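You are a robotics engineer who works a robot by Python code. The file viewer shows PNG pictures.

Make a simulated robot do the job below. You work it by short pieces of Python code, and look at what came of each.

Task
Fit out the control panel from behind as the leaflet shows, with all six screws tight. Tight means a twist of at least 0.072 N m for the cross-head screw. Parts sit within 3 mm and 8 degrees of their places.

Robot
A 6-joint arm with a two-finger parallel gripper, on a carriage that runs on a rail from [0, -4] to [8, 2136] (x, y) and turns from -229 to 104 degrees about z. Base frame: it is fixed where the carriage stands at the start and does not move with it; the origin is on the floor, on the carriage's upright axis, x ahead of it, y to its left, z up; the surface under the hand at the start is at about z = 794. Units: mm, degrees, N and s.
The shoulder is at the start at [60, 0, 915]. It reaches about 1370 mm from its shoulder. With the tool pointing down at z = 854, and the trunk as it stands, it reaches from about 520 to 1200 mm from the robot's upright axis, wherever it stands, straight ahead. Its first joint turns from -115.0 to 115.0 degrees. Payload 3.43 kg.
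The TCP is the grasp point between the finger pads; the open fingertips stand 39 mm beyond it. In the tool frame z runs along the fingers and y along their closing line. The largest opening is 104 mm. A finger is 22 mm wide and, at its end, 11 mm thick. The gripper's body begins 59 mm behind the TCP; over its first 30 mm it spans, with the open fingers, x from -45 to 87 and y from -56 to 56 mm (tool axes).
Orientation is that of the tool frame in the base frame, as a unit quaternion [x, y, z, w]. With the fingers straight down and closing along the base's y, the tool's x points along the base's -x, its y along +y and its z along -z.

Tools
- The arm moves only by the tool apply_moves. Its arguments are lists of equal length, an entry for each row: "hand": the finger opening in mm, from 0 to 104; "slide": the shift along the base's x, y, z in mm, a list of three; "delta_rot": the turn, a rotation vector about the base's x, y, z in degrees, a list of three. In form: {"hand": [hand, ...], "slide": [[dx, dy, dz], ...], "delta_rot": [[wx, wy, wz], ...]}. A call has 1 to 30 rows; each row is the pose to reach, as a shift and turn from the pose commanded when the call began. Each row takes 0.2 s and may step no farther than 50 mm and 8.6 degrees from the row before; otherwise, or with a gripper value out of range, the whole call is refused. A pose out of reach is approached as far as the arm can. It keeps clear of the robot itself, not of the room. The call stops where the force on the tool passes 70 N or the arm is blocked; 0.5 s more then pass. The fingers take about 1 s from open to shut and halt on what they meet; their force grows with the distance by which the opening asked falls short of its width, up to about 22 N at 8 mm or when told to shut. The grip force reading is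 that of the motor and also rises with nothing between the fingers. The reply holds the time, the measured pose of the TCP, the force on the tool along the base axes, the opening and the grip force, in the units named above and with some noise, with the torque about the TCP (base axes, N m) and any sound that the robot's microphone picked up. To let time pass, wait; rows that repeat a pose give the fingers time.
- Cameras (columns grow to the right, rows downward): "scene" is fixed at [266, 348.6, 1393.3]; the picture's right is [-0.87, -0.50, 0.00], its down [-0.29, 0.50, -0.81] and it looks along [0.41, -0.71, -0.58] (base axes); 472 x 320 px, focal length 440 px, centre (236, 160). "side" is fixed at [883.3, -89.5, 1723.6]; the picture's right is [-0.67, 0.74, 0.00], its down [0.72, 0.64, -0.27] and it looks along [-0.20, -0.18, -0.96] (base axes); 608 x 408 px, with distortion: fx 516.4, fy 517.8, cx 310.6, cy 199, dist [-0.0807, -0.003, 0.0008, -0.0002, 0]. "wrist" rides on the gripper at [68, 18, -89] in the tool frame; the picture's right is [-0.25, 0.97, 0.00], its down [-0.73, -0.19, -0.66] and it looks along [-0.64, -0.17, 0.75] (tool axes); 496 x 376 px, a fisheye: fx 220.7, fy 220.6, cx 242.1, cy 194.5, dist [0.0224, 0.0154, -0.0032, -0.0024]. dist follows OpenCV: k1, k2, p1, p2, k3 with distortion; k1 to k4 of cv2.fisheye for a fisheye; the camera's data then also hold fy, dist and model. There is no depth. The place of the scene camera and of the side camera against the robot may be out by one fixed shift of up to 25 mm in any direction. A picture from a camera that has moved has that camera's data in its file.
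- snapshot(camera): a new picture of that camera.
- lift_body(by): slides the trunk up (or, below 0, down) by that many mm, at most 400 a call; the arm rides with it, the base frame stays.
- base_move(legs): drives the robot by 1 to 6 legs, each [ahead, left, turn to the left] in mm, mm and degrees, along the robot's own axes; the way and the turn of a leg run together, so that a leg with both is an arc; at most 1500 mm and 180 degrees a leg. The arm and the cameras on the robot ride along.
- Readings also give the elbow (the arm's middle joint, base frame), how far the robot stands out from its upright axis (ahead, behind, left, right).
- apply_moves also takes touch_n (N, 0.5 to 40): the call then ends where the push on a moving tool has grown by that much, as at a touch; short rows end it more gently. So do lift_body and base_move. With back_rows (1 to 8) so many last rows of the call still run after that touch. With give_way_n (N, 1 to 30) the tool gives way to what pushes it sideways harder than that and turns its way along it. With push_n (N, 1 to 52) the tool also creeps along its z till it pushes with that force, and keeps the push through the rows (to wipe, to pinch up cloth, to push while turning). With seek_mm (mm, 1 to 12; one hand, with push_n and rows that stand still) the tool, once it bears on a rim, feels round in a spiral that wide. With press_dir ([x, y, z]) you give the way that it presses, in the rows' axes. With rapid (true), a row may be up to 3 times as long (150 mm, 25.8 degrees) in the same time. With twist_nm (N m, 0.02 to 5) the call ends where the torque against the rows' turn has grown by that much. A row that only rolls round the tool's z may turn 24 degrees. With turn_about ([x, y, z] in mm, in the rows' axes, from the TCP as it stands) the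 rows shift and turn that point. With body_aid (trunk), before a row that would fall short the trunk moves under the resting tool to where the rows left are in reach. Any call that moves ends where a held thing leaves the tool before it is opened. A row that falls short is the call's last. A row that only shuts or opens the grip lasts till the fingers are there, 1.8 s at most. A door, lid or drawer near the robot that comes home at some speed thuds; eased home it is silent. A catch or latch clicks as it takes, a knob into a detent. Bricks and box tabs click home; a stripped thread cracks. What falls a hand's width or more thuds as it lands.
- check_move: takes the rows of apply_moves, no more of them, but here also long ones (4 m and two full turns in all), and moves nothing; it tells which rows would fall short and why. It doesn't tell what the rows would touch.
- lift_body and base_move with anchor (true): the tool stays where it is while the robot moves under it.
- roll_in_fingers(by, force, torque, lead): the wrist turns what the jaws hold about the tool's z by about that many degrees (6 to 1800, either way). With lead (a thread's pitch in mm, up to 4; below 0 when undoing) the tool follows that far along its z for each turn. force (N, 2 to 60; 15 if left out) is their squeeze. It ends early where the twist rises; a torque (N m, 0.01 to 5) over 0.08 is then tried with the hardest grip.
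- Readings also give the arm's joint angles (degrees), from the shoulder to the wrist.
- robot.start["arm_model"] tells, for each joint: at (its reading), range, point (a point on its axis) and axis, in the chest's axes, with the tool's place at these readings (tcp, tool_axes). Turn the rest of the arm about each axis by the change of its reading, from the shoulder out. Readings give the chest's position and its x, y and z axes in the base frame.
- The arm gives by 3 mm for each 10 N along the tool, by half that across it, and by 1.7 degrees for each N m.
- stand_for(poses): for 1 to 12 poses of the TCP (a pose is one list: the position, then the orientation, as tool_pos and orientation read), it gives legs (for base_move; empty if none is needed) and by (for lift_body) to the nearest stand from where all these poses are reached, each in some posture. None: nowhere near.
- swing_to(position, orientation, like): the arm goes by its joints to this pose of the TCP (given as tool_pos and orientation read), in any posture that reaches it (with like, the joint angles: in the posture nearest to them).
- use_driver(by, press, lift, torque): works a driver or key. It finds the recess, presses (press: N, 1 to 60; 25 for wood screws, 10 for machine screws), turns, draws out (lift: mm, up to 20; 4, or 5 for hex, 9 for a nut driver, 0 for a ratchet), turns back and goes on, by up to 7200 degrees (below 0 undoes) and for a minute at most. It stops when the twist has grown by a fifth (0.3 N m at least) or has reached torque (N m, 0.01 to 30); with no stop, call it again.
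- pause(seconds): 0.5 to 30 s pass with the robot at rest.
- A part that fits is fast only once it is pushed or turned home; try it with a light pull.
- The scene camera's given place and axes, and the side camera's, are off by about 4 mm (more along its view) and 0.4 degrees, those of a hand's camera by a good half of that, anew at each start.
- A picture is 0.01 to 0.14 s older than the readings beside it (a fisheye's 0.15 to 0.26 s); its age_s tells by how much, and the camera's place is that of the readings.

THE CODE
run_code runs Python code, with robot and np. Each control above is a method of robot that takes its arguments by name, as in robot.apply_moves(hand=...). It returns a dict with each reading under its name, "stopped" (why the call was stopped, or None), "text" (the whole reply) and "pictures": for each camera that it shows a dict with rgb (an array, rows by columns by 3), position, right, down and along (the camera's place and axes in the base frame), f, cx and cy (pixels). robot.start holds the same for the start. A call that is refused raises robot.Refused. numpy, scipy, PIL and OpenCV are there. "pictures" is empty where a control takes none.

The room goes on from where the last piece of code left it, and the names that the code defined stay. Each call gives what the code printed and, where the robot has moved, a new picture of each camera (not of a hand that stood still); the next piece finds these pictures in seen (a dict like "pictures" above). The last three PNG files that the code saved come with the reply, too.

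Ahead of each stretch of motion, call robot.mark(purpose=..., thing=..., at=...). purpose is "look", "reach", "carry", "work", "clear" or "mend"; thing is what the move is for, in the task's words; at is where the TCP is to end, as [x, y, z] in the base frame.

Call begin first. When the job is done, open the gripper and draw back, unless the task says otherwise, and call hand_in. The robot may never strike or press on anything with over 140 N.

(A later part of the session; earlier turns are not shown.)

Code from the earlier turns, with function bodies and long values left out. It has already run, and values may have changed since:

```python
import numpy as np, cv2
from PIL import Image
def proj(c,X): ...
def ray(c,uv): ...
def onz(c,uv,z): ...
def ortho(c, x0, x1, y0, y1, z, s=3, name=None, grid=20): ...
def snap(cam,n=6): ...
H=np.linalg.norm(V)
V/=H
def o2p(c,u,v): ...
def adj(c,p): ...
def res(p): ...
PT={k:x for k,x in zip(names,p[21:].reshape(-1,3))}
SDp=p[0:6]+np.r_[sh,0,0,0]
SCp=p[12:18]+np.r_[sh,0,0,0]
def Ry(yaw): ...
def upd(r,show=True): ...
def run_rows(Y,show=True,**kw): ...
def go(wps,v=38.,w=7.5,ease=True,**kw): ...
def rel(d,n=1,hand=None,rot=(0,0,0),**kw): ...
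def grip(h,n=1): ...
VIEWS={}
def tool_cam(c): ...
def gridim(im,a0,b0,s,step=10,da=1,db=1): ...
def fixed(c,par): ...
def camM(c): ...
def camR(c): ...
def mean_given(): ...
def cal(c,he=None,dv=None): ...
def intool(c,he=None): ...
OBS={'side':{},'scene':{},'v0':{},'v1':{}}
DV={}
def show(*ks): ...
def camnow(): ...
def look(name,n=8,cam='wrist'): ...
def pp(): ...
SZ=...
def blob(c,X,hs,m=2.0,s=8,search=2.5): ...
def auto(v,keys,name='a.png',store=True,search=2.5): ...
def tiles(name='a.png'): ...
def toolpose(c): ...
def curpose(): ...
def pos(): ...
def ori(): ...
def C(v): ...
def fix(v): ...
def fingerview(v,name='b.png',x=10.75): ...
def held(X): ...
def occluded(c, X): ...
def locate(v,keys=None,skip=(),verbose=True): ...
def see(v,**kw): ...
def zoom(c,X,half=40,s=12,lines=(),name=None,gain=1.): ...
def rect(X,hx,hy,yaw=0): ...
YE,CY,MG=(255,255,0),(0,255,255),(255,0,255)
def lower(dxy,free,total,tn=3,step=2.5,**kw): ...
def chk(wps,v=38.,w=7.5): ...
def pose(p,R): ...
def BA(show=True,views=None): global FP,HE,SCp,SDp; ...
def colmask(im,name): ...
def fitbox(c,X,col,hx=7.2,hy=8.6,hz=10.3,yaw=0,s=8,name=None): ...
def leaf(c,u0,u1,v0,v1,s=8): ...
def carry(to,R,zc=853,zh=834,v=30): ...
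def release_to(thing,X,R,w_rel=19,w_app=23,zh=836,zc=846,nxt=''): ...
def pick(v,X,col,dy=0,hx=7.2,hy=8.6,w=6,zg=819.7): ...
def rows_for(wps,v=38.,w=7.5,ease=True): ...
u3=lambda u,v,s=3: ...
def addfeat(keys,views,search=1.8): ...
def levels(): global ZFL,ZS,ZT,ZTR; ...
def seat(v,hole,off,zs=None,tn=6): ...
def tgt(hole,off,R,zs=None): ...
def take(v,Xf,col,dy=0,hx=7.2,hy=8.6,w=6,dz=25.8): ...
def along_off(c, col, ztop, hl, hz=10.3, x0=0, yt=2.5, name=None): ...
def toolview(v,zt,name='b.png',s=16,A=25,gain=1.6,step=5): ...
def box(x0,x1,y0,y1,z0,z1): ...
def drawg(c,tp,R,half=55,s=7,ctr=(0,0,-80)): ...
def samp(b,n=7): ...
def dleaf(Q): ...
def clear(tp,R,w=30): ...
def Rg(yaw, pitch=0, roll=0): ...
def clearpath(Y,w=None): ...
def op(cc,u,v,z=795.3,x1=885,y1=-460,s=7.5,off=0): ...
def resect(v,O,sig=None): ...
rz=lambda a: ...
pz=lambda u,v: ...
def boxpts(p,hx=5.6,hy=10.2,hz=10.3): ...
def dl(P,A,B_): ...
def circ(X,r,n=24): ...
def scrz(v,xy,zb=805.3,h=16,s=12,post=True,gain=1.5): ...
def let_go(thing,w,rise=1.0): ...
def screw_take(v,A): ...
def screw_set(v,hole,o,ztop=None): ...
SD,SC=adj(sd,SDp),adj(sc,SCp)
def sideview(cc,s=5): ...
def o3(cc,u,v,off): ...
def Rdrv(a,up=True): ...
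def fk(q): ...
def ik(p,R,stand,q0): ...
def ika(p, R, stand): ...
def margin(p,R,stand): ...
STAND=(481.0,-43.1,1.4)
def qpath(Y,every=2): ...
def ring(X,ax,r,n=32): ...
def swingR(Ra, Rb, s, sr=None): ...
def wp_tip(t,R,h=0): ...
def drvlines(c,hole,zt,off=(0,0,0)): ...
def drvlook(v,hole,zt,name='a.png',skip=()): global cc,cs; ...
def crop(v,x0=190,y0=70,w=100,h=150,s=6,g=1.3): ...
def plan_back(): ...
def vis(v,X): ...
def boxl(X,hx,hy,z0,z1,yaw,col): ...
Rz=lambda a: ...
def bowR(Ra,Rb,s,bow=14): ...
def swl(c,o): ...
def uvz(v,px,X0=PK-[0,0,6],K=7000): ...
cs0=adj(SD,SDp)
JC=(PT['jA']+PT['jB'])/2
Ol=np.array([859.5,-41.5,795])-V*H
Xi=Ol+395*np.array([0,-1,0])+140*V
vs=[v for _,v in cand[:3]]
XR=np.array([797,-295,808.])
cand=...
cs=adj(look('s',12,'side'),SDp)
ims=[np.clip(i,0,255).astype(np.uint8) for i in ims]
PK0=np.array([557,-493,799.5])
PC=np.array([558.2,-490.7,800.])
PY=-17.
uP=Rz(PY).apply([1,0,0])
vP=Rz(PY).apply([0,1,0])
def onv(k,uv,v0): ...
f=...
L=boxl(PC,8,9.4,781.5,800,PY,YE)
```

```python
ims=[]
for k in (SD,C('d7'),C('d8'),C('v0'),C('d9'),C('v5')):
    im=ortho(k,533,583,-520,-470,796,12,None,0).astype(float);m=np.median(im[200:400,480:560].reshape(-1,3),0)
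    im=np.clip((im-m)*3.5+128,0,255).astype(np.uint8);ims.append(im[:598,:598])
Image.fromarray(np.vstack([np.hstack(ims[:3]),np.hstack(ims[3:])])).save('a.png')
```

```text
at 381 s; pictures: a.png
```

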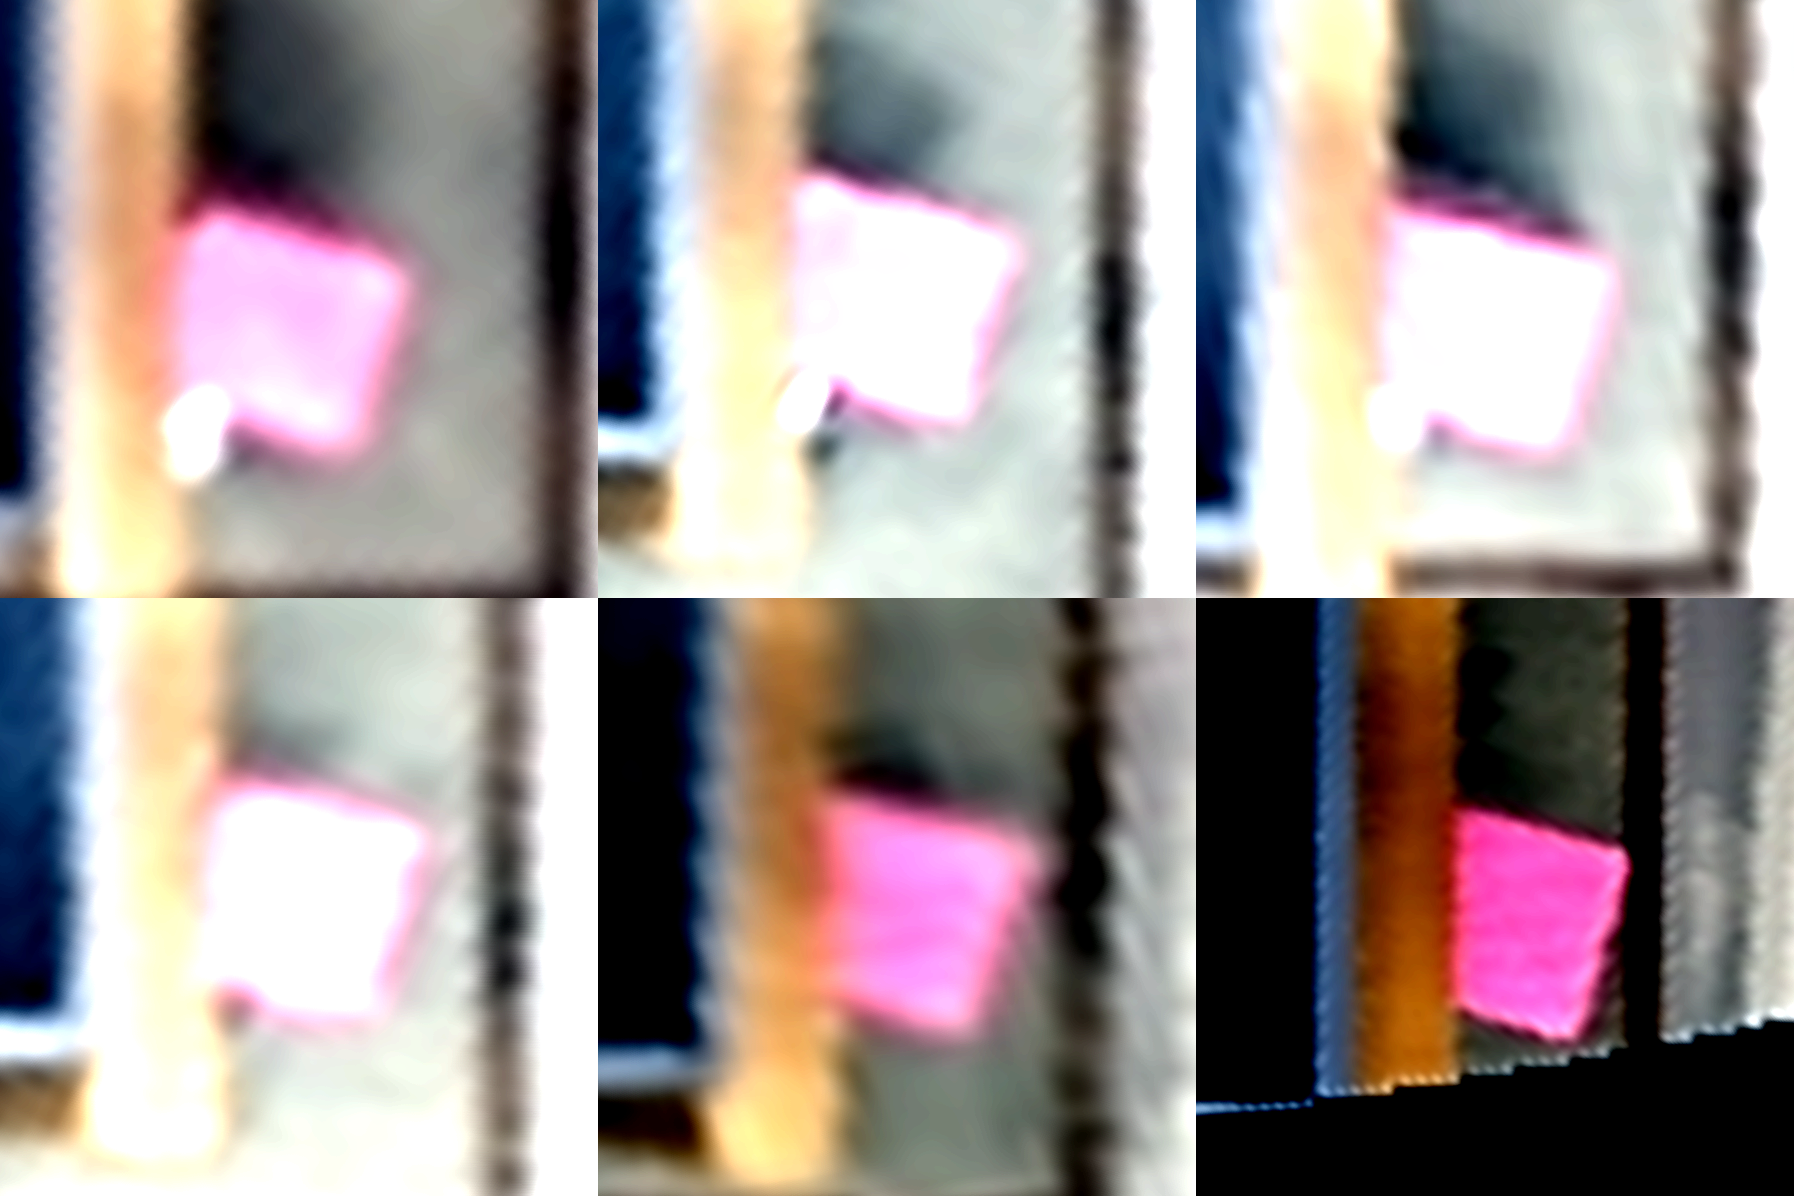

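```python
let_go('white switch',35,rise=0.5)
RK=Rg(-107,18);TK=np.r_[(PC+vP*(-10.9))[:2],811.5];zk=RK.apply([0,0,1]);HK=TK-zk*31
pA=pos();RA=ori()
robot.mark(purpose='reach',thing='pink jack',at=[float(x) for x in TK])
W_=[(pA+[0,0,14],RA,35),(pA+[-6,-10,27],Rg(-92,3),34),(HK+[10,28,22],Rg(-105,17),26),(HK-zk*6,RK,25),(HK,RK,25)]
Y=rows_for(W_,v=28,w=6);qpath(Y);o=clearpath(Y);print(np.round(np.c_[pA+Y[:,:3],o[:,0]]))
if o[:,0].min()>7:
    r=run_rows(Y);c=look('p1');locate('p1');c=C('p1')
    L=boxl(PC,8,9.4,788,800,PY,YE)+[([[536.8,-479.8,808.6],[600,-480,808.6]],CY)]+[(circ(PT[k],2.2),MG) for k in ('sR1','sR2')]
    zoom(c,PC,60,7.5,L,gain=1.3,name='a.png')
```

```text
t 381.6 pos [621.2, -363.8, 852.1] ypr [-90.32  -0.08  -0.24] F [0.4, -0.5, 0.9] M [0.0, -0.04, -0.01] w 35.0 gf 0.1 stop: None
    {"joints allow a turn about the tool's z of": [130.0, -200.0]}
min margin [ 11.   70.1  62.9 145.6  58.6 112.2] max step [0.9 1.6 2.5 4.7 3.3 6.1] end [ 15.  57.  65. -18.  47.  60.]
min wall 17.4 leaf 206.4 bodyz 889
[[ 621. -364.  865.  105.]
 [ 612. -380.  879.  104.]
 [ 599. -402.  876.   98.]
 [ 585. -427.  872.   77.]
 [ 573. -452.  866.   55.]
 [ 563. -477.  858.   32.]
 [ 559. -489.  848.   20.]
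 [ 558. -492.  843.   18.]
 [ 558. -492.  841.   17.]
 [ 558. -492.  841.   17.]
 [ 558. -492.  841.   17.]]
t 383.8 pos [558.4, -491.4, 840.6] ypr [-106.08    5.17  -17.7 ] F [0.7, 0.2, 0.2] M [0.02, -0.01, 0.01] w 24.8 gf 0.1 stop: None
    {"joints allow a turn about the tool's z of": [110.0, -230.0]}
too few ['sR2']
at 384 s; pictures: scene, wrist, side, a.png
```

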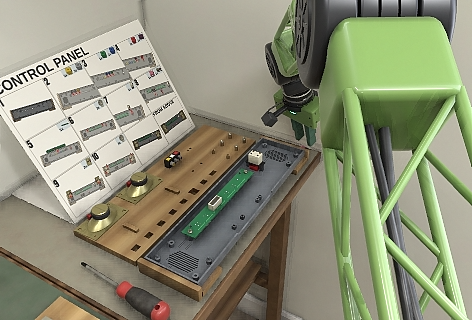

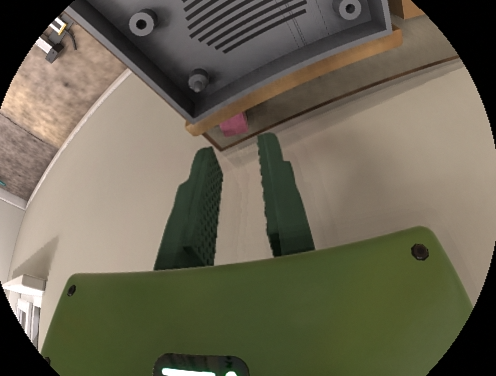

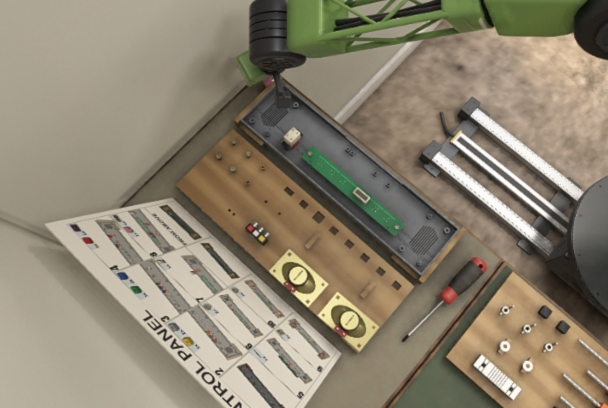

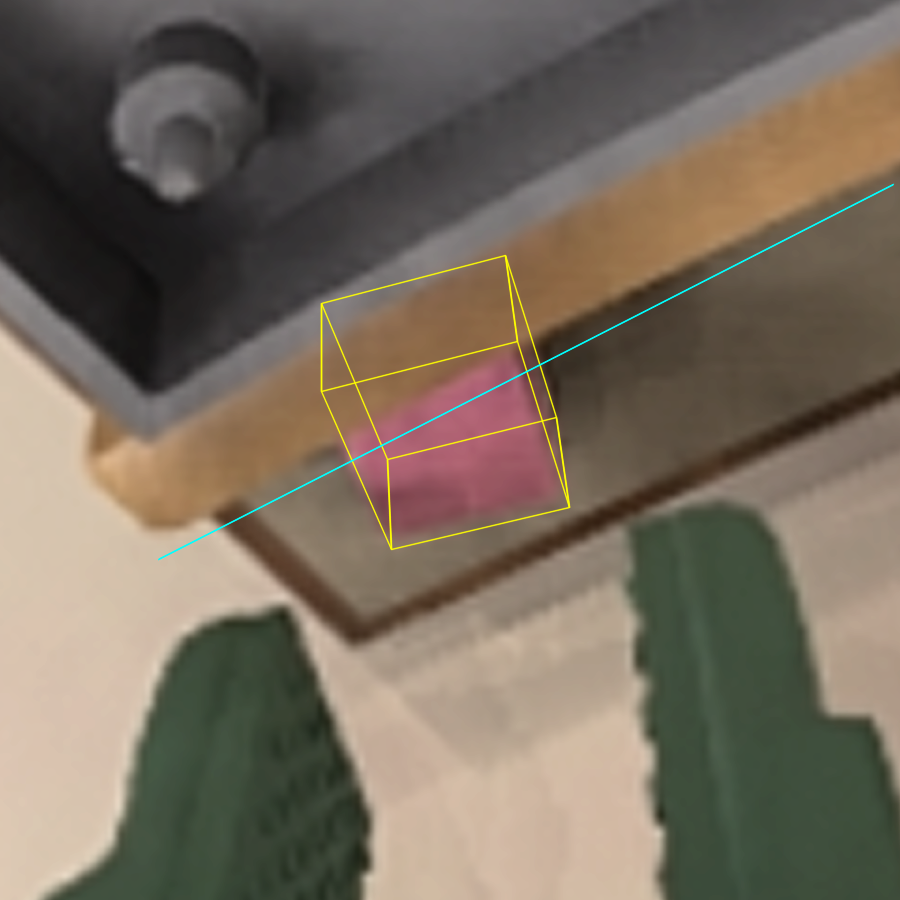

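```python
DV['p1']=np.zeros(6);c=C('p1')
O={}
for k in ('sR1','sR2'):
    Yb,con,im=blob(c,PT[k],SZ[k],search=4);print(k,Yb,con,proj(c,PT[k]));
    if Yb is not None:O[k]=proj(c,Yb)
resect('p1',O);c=C('p1')
L=boxl(PC,8,9.4,788,800,PY,YE)+[([[x,-479.8,808.6] for x in (537,550,565,580,600)],CY)]
a=zoom(c,PC,30,15,L,gain=1.6)
b=ortho(c,538,578,-512,-472,800,22.5,None,5);b=np.clip(b*1.6,0,255).astype(np.uint8)
Image.fromarray(np.hstack([a,b])).save('a.png')
```

```text
sR1 [ 640.68723192 -452.2816275   806.55740685] 0.625 [350.85487969   9.82477842]
sR2 [ 562.16350317 -412.68765048  806.58320443] 0.8478260869565217 [139.4851459   24.95544652]
[-0.481  0.068  1.357  0.    -0.001 -0.004] [[0.0, 0.1], [-0.1, -0.1]]
pose [ 557.48 -492.02  841.88] [-106.27    5.21  -17.65]
at 384 s; pictures: a.png
```

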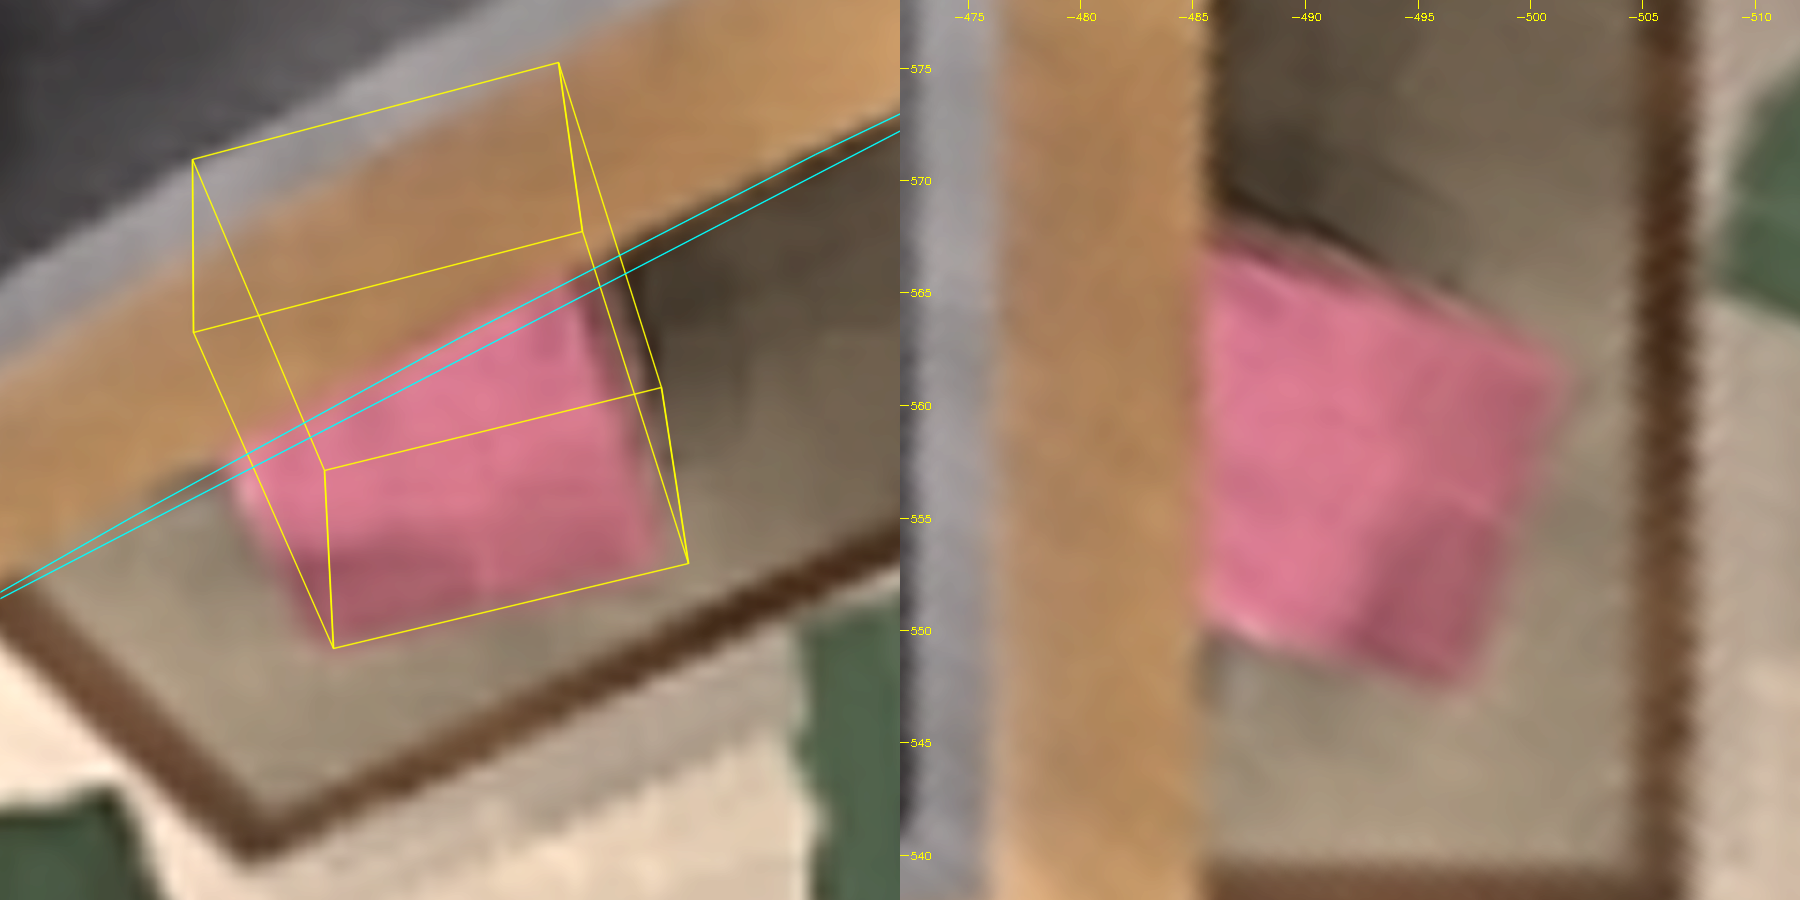

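```python
PC=np.array([557.1,-490.95,800.]);PY=-17.7;uP=Rz(PY).apply([1,0,0]);vP=Rz(PY).apply([0,1,0])
RK=Rg(-107.7,18);TK=np.r_[(PC+vP*(-10.9)+uP*0.35)[:2],811.5];zk=RK.apply([0,0,1])
print(clear(TK,RK,25))
r=go([(TK-zk*20,RK,25),(TK,RK,25)],v=4.5,touch_n=2.5,ease=False)
look('p2');DV['p2']=np.zeros(6);c=C('p2')
L=boxl(PC,7.7,9.3,788,800,PY,YE)+[([[x,-479.3,808.6] for x in (537,550,565,580,600)],CY)]
a=zoom(c,PC,45,10,L,gain=1.8);b=toolview('p2',13,None,s=18,A=25,gain=1.8)
Image.fromarray(np.hstack([a,b])).save('a.png');print(c['TR'].inv().apply(PC-c['TP']))
```

```text
(np.float64(7.706481143582209), np.float64(239.37495798063145), np.float64(859.772991809867))
t 385.8 pos [555.0, -502.3, 808.4] ypr [-106.53    5.58  -17.21] F [-0.3, 0.1, 0.4] M [-0.03, 0.03, 0.01] w 24.8 gf 0.1 stop: None
    {"joints allow a turn about the tool's z of": [110.0, -230.0]}
[14.10224961 -1.43235316  5.3282035 ]
at 386 s; pictures: scene, wrist, side, a.png
```

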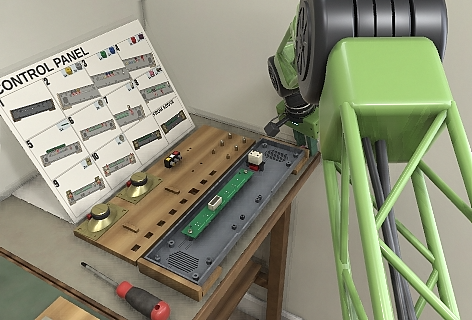

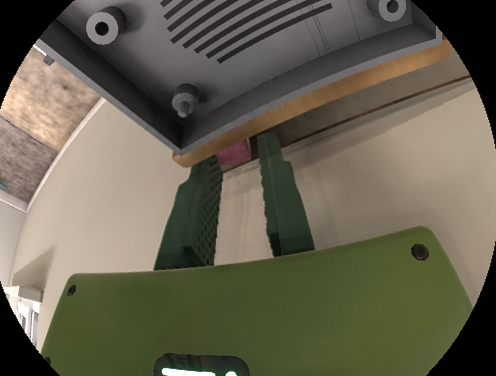

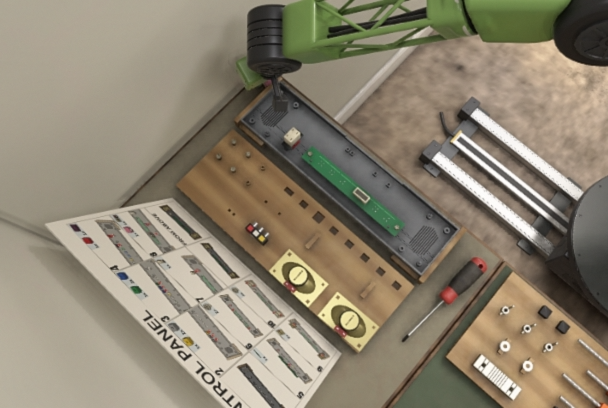

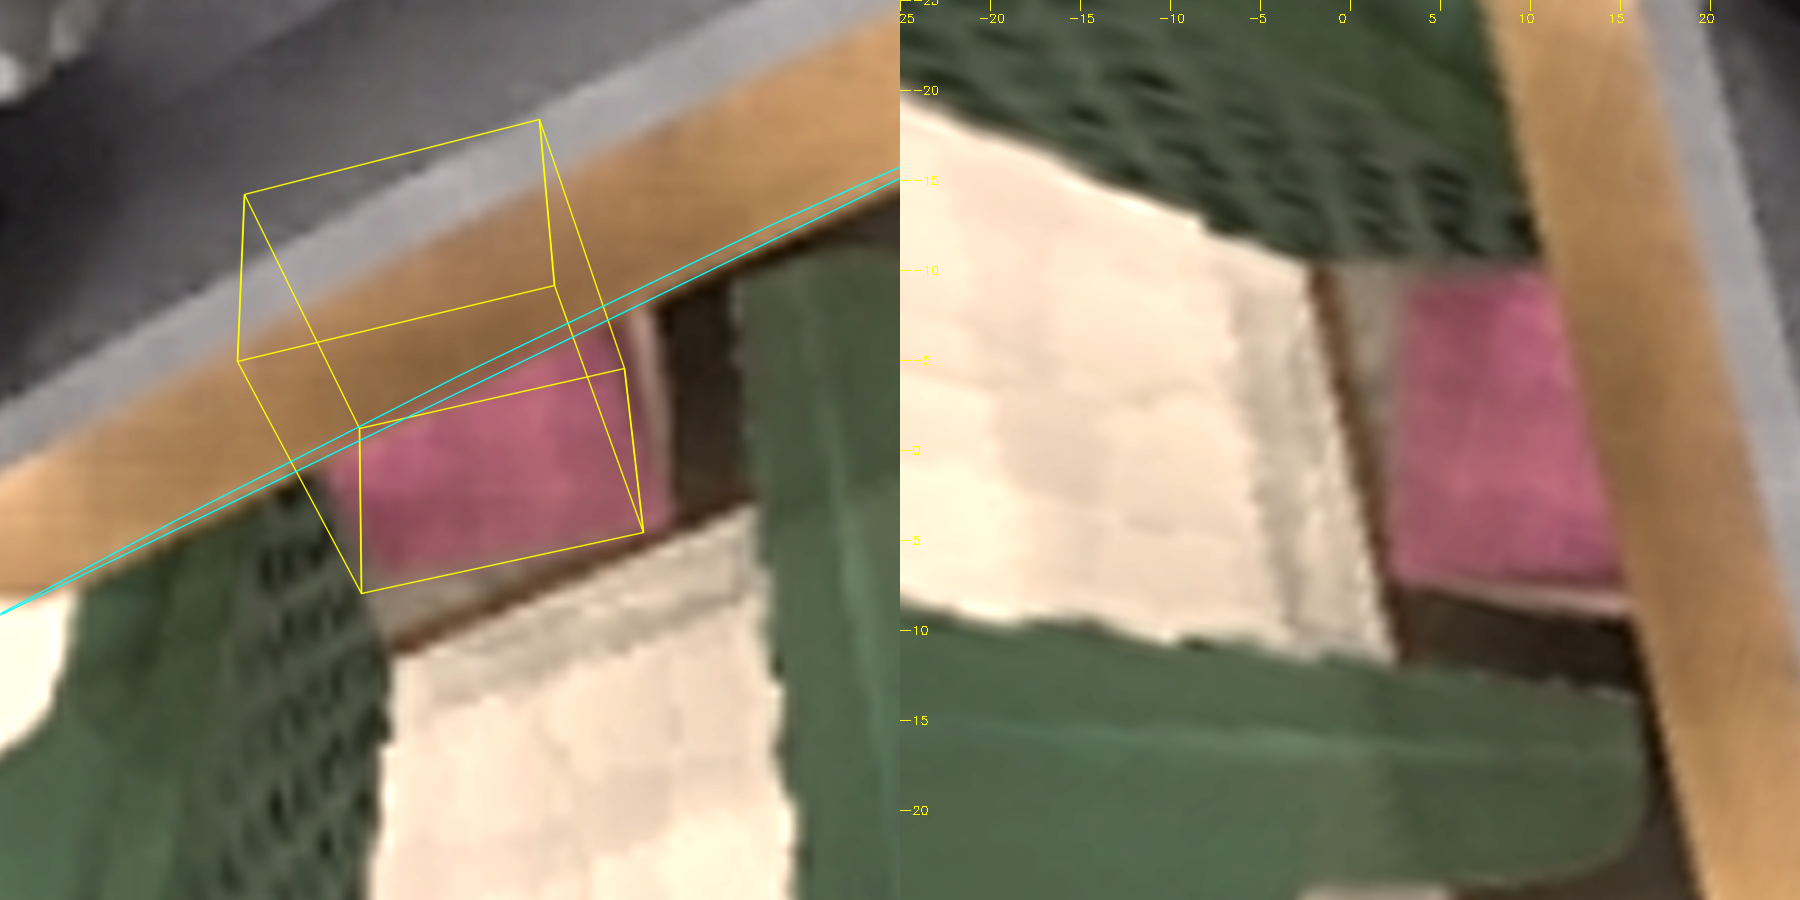

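```python
def relocate2(v,keys=('sR1','sR2'),search=4):
    DV[v]=np.zeros(6);c=C(v);O={}
    for k in keys:
        Yb,con,im=blob(c,PT[k],SZ[k],search=search);print(k,None if Yb is None else np.round(Yb-PT[k],1),round(con,2))
        if Yb is not None:O[k]=proj(c,Yb)
    resect(v,O);return C(v)
c=C('p2');resect('p2',{'sR2':np.array(proj(c,blob(c,PT['sR2'],SZ['sR2'],search=4)[0])),'sR1':np.array([394.3,5.3])})
c=C('p2')
L=boxl(PC,7.7,9.3,788,800,PY,YE)+[([[x,-479.3,808.6] for x in (537,550,565,580,600)],CY)]
a=zoom(c,PC,45,10,L,gain=1.8);b=zoom(c,PT['sR1'],30,15,[(circ(PT['sR1'],2.2),YE)],gain=1.8)
Image.fromarray(np.hstack([a,b])).save('a.png');print(c['TR'].inv().apply(PC-c['TP']),(c['TP']-PC)@uP,(c['TP']-PC)@vP)
```

```text
[-1.657  2.124  0.987  0.    -0.001 -0.008] [[-0.1, -0.1], [-0.0, 0.1]]
pose [ 553.34 -500.49  810.42] [-106.93    5.65  -17.15]
[12.94855675  0.70007571  6.73947871] -0.678146644071671 -10.225870591715628
at 386 s; pictures: a.png
```

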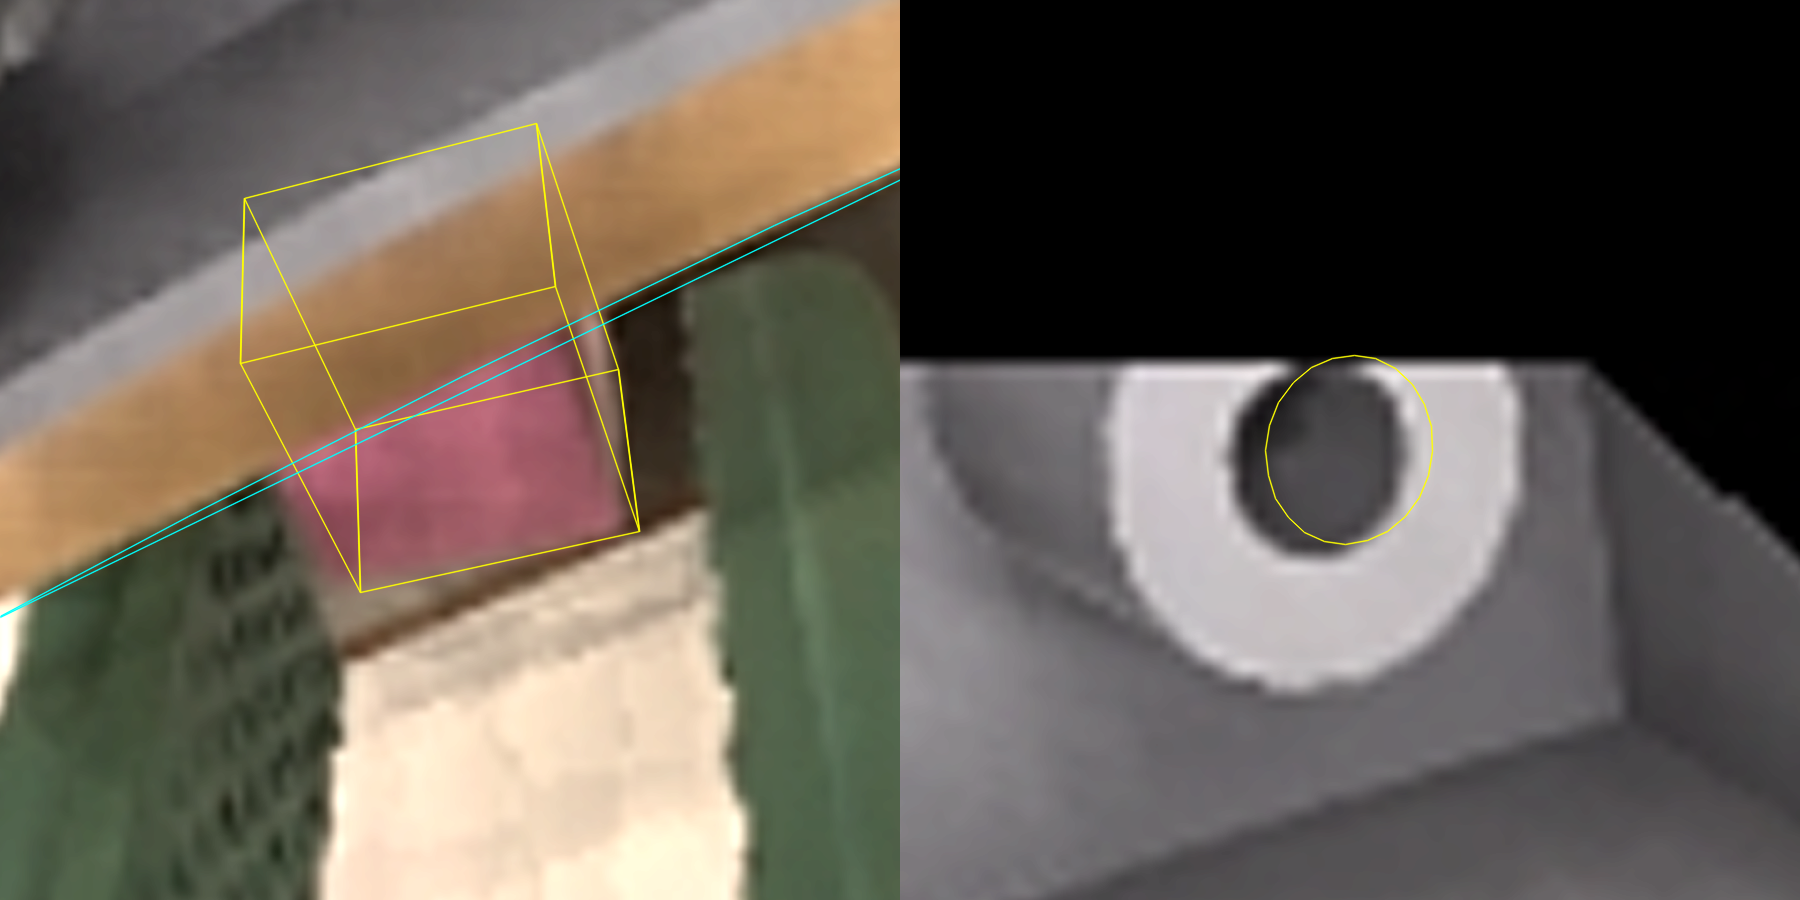

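```python
u2=OBS['p2']['sR2'];resect('p2',{'sR2':u2,'sR1':np.array([392.15,6.1])})
c=C('p2')
L=boxl(PC,7.7,9.3,788,800,PY,YE)+[([[x,-479.3,808.6] for x in (537,550,565,580,600)],CY)]
a=zoom(c,PC,45,10,L,gain=1.8);b=zoom(c,PT['sR2'],30,15,[(circ(PT['sR2'],2.2),YE)],gain=1.8)
Image.fromarray(np.hstack([a,b])).save('a.png');print(c['TR'].inv().apply(PC-c['TP']),(c['TP']-PC)@uP,(c['TP']-PC)@vP)
```

```text
[-0.904  2.025  1.554  0.001 -0.001 -0.003] [[-0.1, -0.1], [-0.0, 0.1]]
pose [ 554.1  -500.59  810.99] [-106.66    5.57  -17.16]
[12.99501225  0.0038972   7.32527268] 0.06960088290189059 -10.092058905246803
at 386 s; pictures: a.png
```

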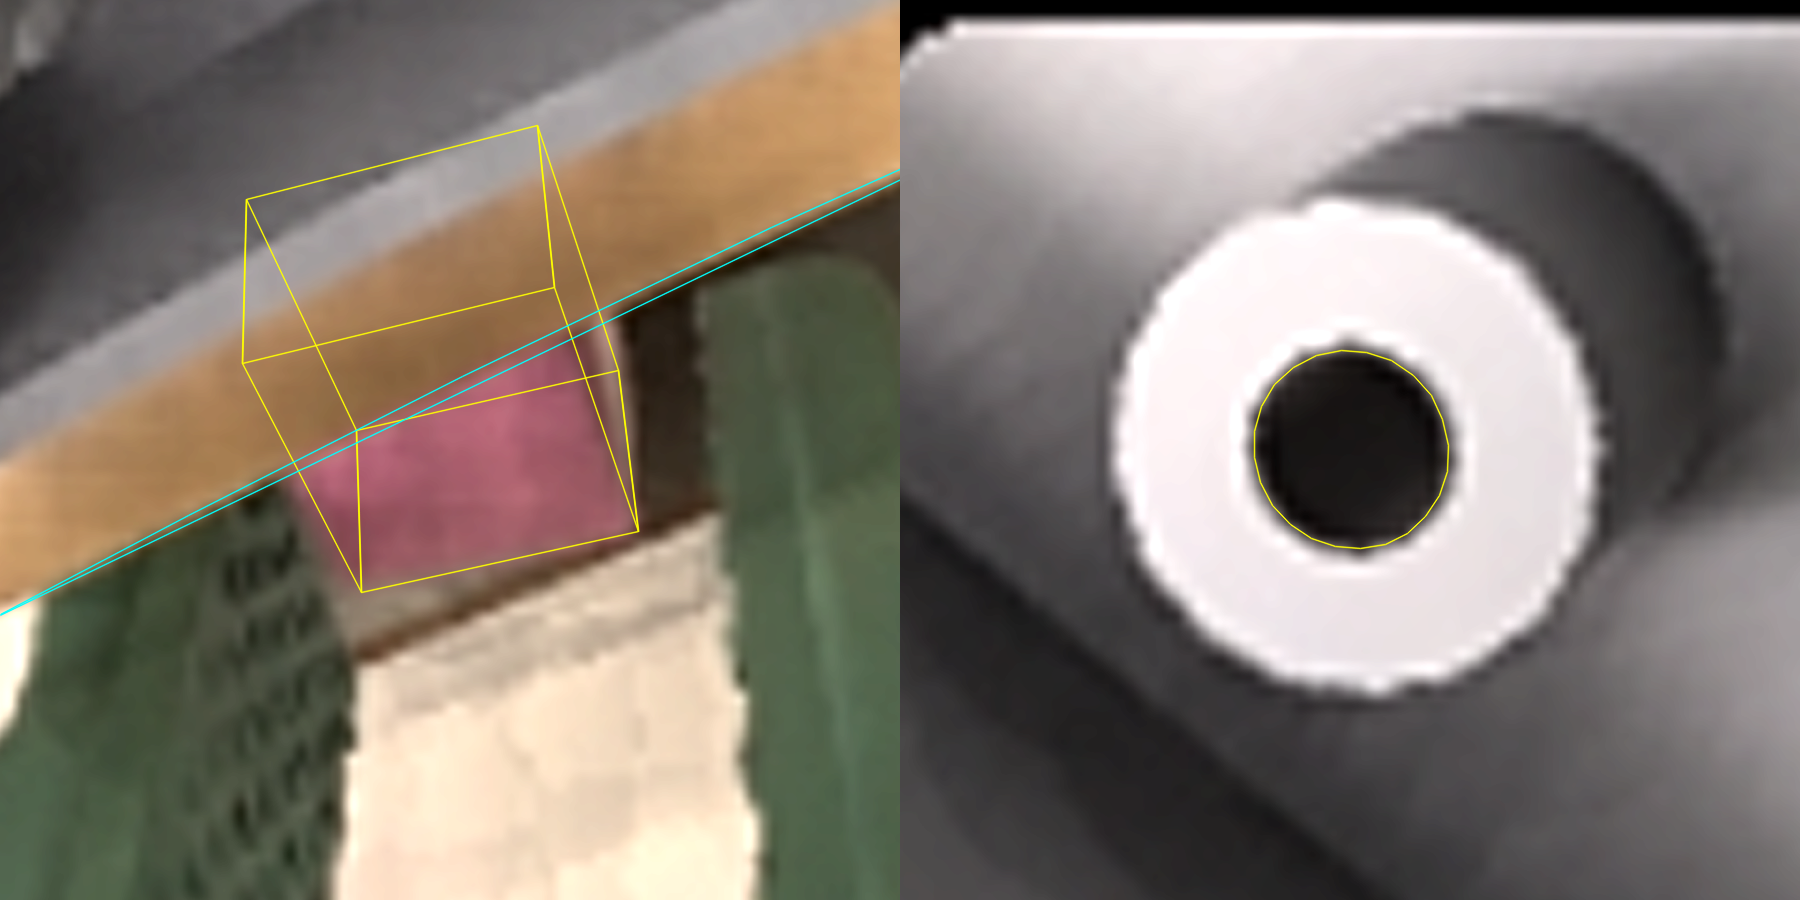

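```python
grip(6)
look('p3');DV['p3']=DV['p2'].copy();c=C('p3')
a=zoom(c,PC,45,10,L,gain=1.8);b=toolview('p3',7.3,None,s=18,A=25,gain=1.8)
Image.fromarray(np.hstack([a,b])).save('a.png')
```

```text
t 386.6 pos [555.0, -502.2, 808.5] ypr [-106.53    5.58  -17.21] F [-0.7, 0.0, 0.8] M [-0.02, 0.02, 0.03] w 16.4 gf 19.8 stop: None
    {'mean force': [-0.33, -0.19, 0.54], "joints allow a turn about the tool's z of": [110.0, -230.0]}
at 387 s; pictures: scene, wrist, side, a.png
```

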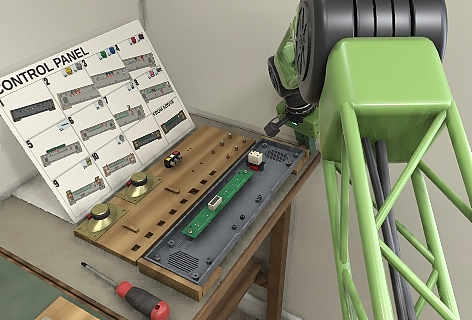

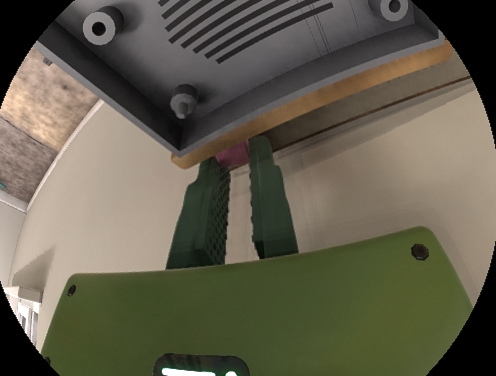

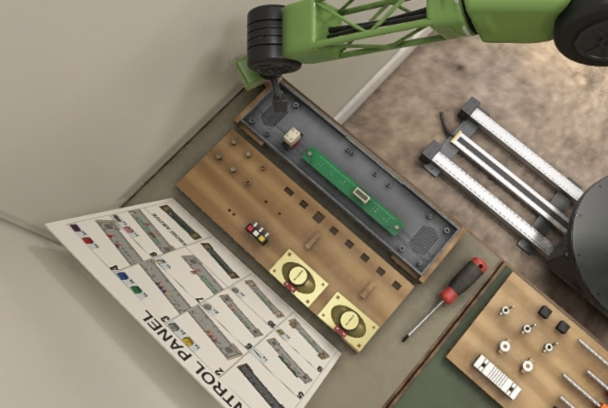

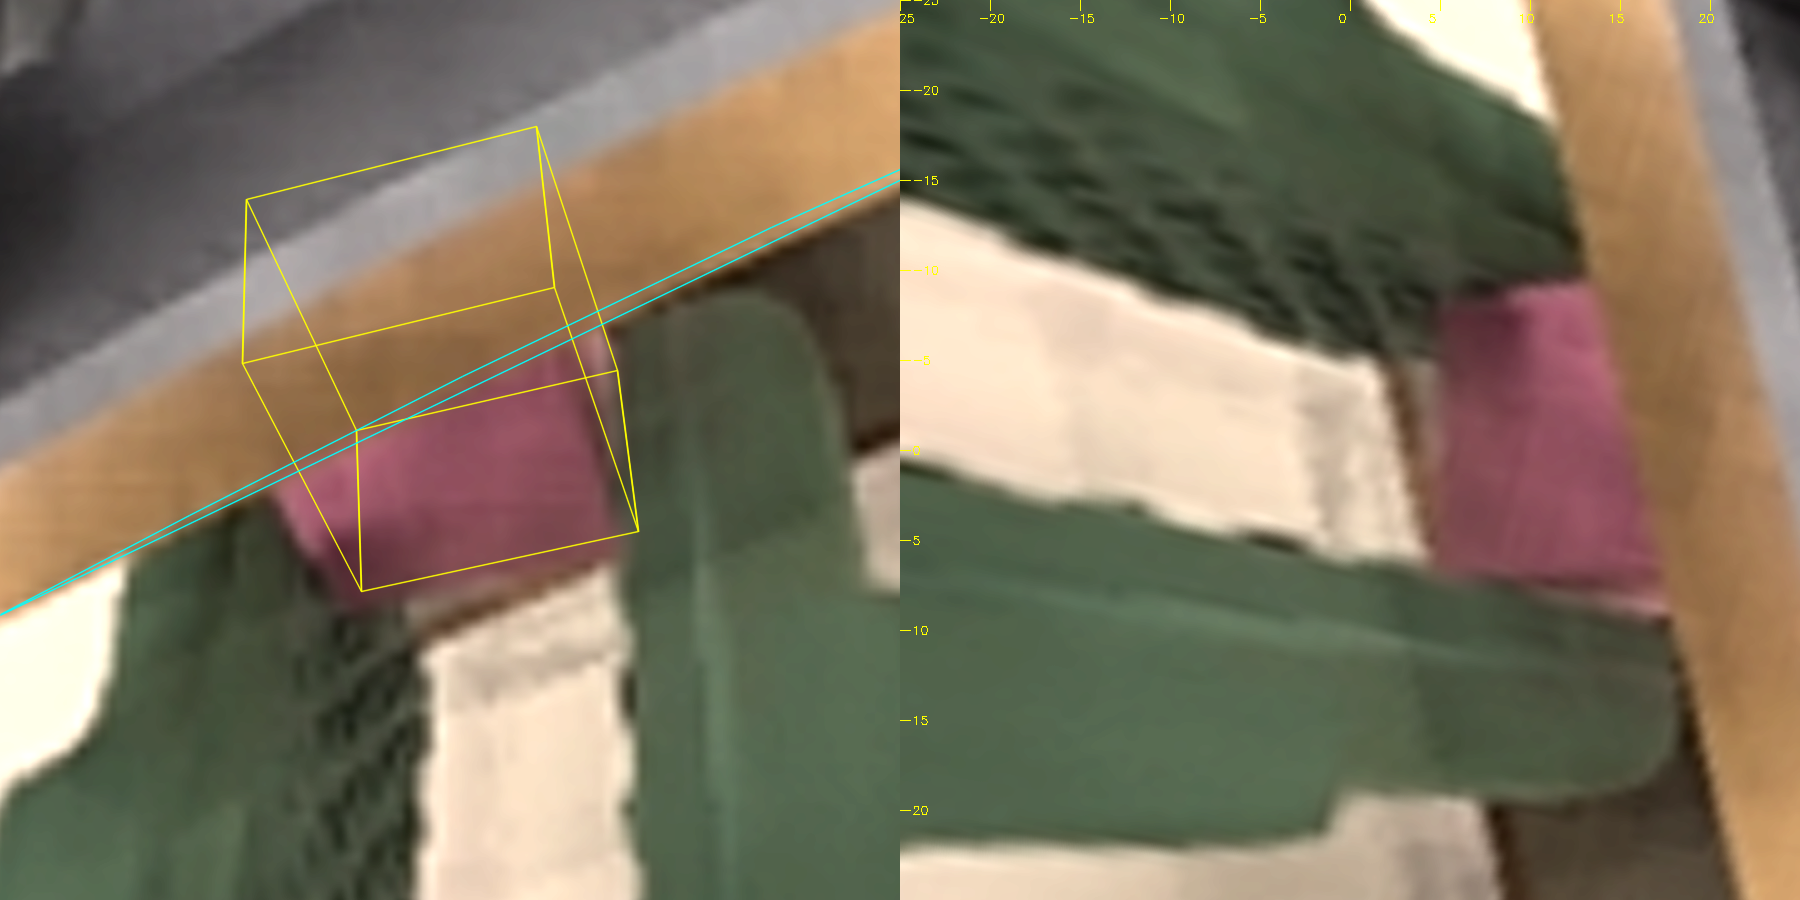

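```python
oK=np.array([12.3,-0.4,6.5]);RJ=Rg(-90.3,18)
E=np.r_[JC[:2]-RJ.apply(oK)[:2],845.];pA=pos();RA=ori()
robot.mark(purpose='carry',thing='pink jack',at=[float(E[0]),float(E[1]),830.])
W_=[(pA+[0,-1.2,10],RA,None),(pA+[0,-1,32],RA,None),(pA+[1,16,47],Rg(-105,18),None),(E+[0,-22,12],RJ,None),(E+[0,0,5],RJ,None),(E,RJ,None)]
Y=rows_for(W_,v=22,w=6);qpath(Y);o=clearpath(Y);print(np.round(pA+Y[:5,:3],1))
r=run_rows(Y);c=see('p4',skip=['jA','jB'])
cs=adj(look('s',8,'side'),SDp);cc=adj(look('s',8,'scene'),SCp)
X=c['TP']+c['TR'].apply(oK)
L=boxl(X,7.7,9.3,X[2]-12,X[2],-0.3,YE)+[(circ(PT[k],1.5),MG) for k in('jA','jB')]
Image.fromarray(np.hstack([zoom(c,X-[0,0,10],45,10,L,gain=1.6),zoom(c,X-[0,0,10],45,10,[],gain=1.6)])).save('a.png')
Image.fromarray(np.hstack([zoom(cs,X-[0,0,10],18,25,L,gain=1.3),zoom(cc,X-[0,0,10],18,25,L,gain=1.3)])).save('b.png')
```

```text
min margin [ 10.6  61.8  50.  138.7  66.3 111.8] max step [0.9 2.1 3.6 1.5 2.5 2.4] end [  8.  44.  97. -25.  27.  60.]
min wall 5.5 leaf 241.5 bodyz 868
[[ 555.  -503.7  820.1]
 [ 555.  -503.5  841.4]
 [ 555.9 -487.9  856.3]
 [ 557.  -469.5  856.6]
 [ 558.2 -449.6  856.7]]
t 390.1 pos [563.9, -281.4, 846.8] ypr [-90.55   0.17 -17.98] F [0.0, 0.5, -0.1] M [0.01, -0.04, 0.03] w 16.4 gf 20.7 stop: None
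    {"joints allow a turn about the tool's z of": [110.0, -230.0]}
p4 n 5 rms 0.07 dv [ 0.25 -0.68  0.42 -0.02 -0.03 -0.02] k6 k7 rB t1 t2
pose [ 564.54 -282.77  847.36] [-90.61   0.1  -17.99]
at 390 s; pictures: scene, wrist, side, a.png, b.png
```

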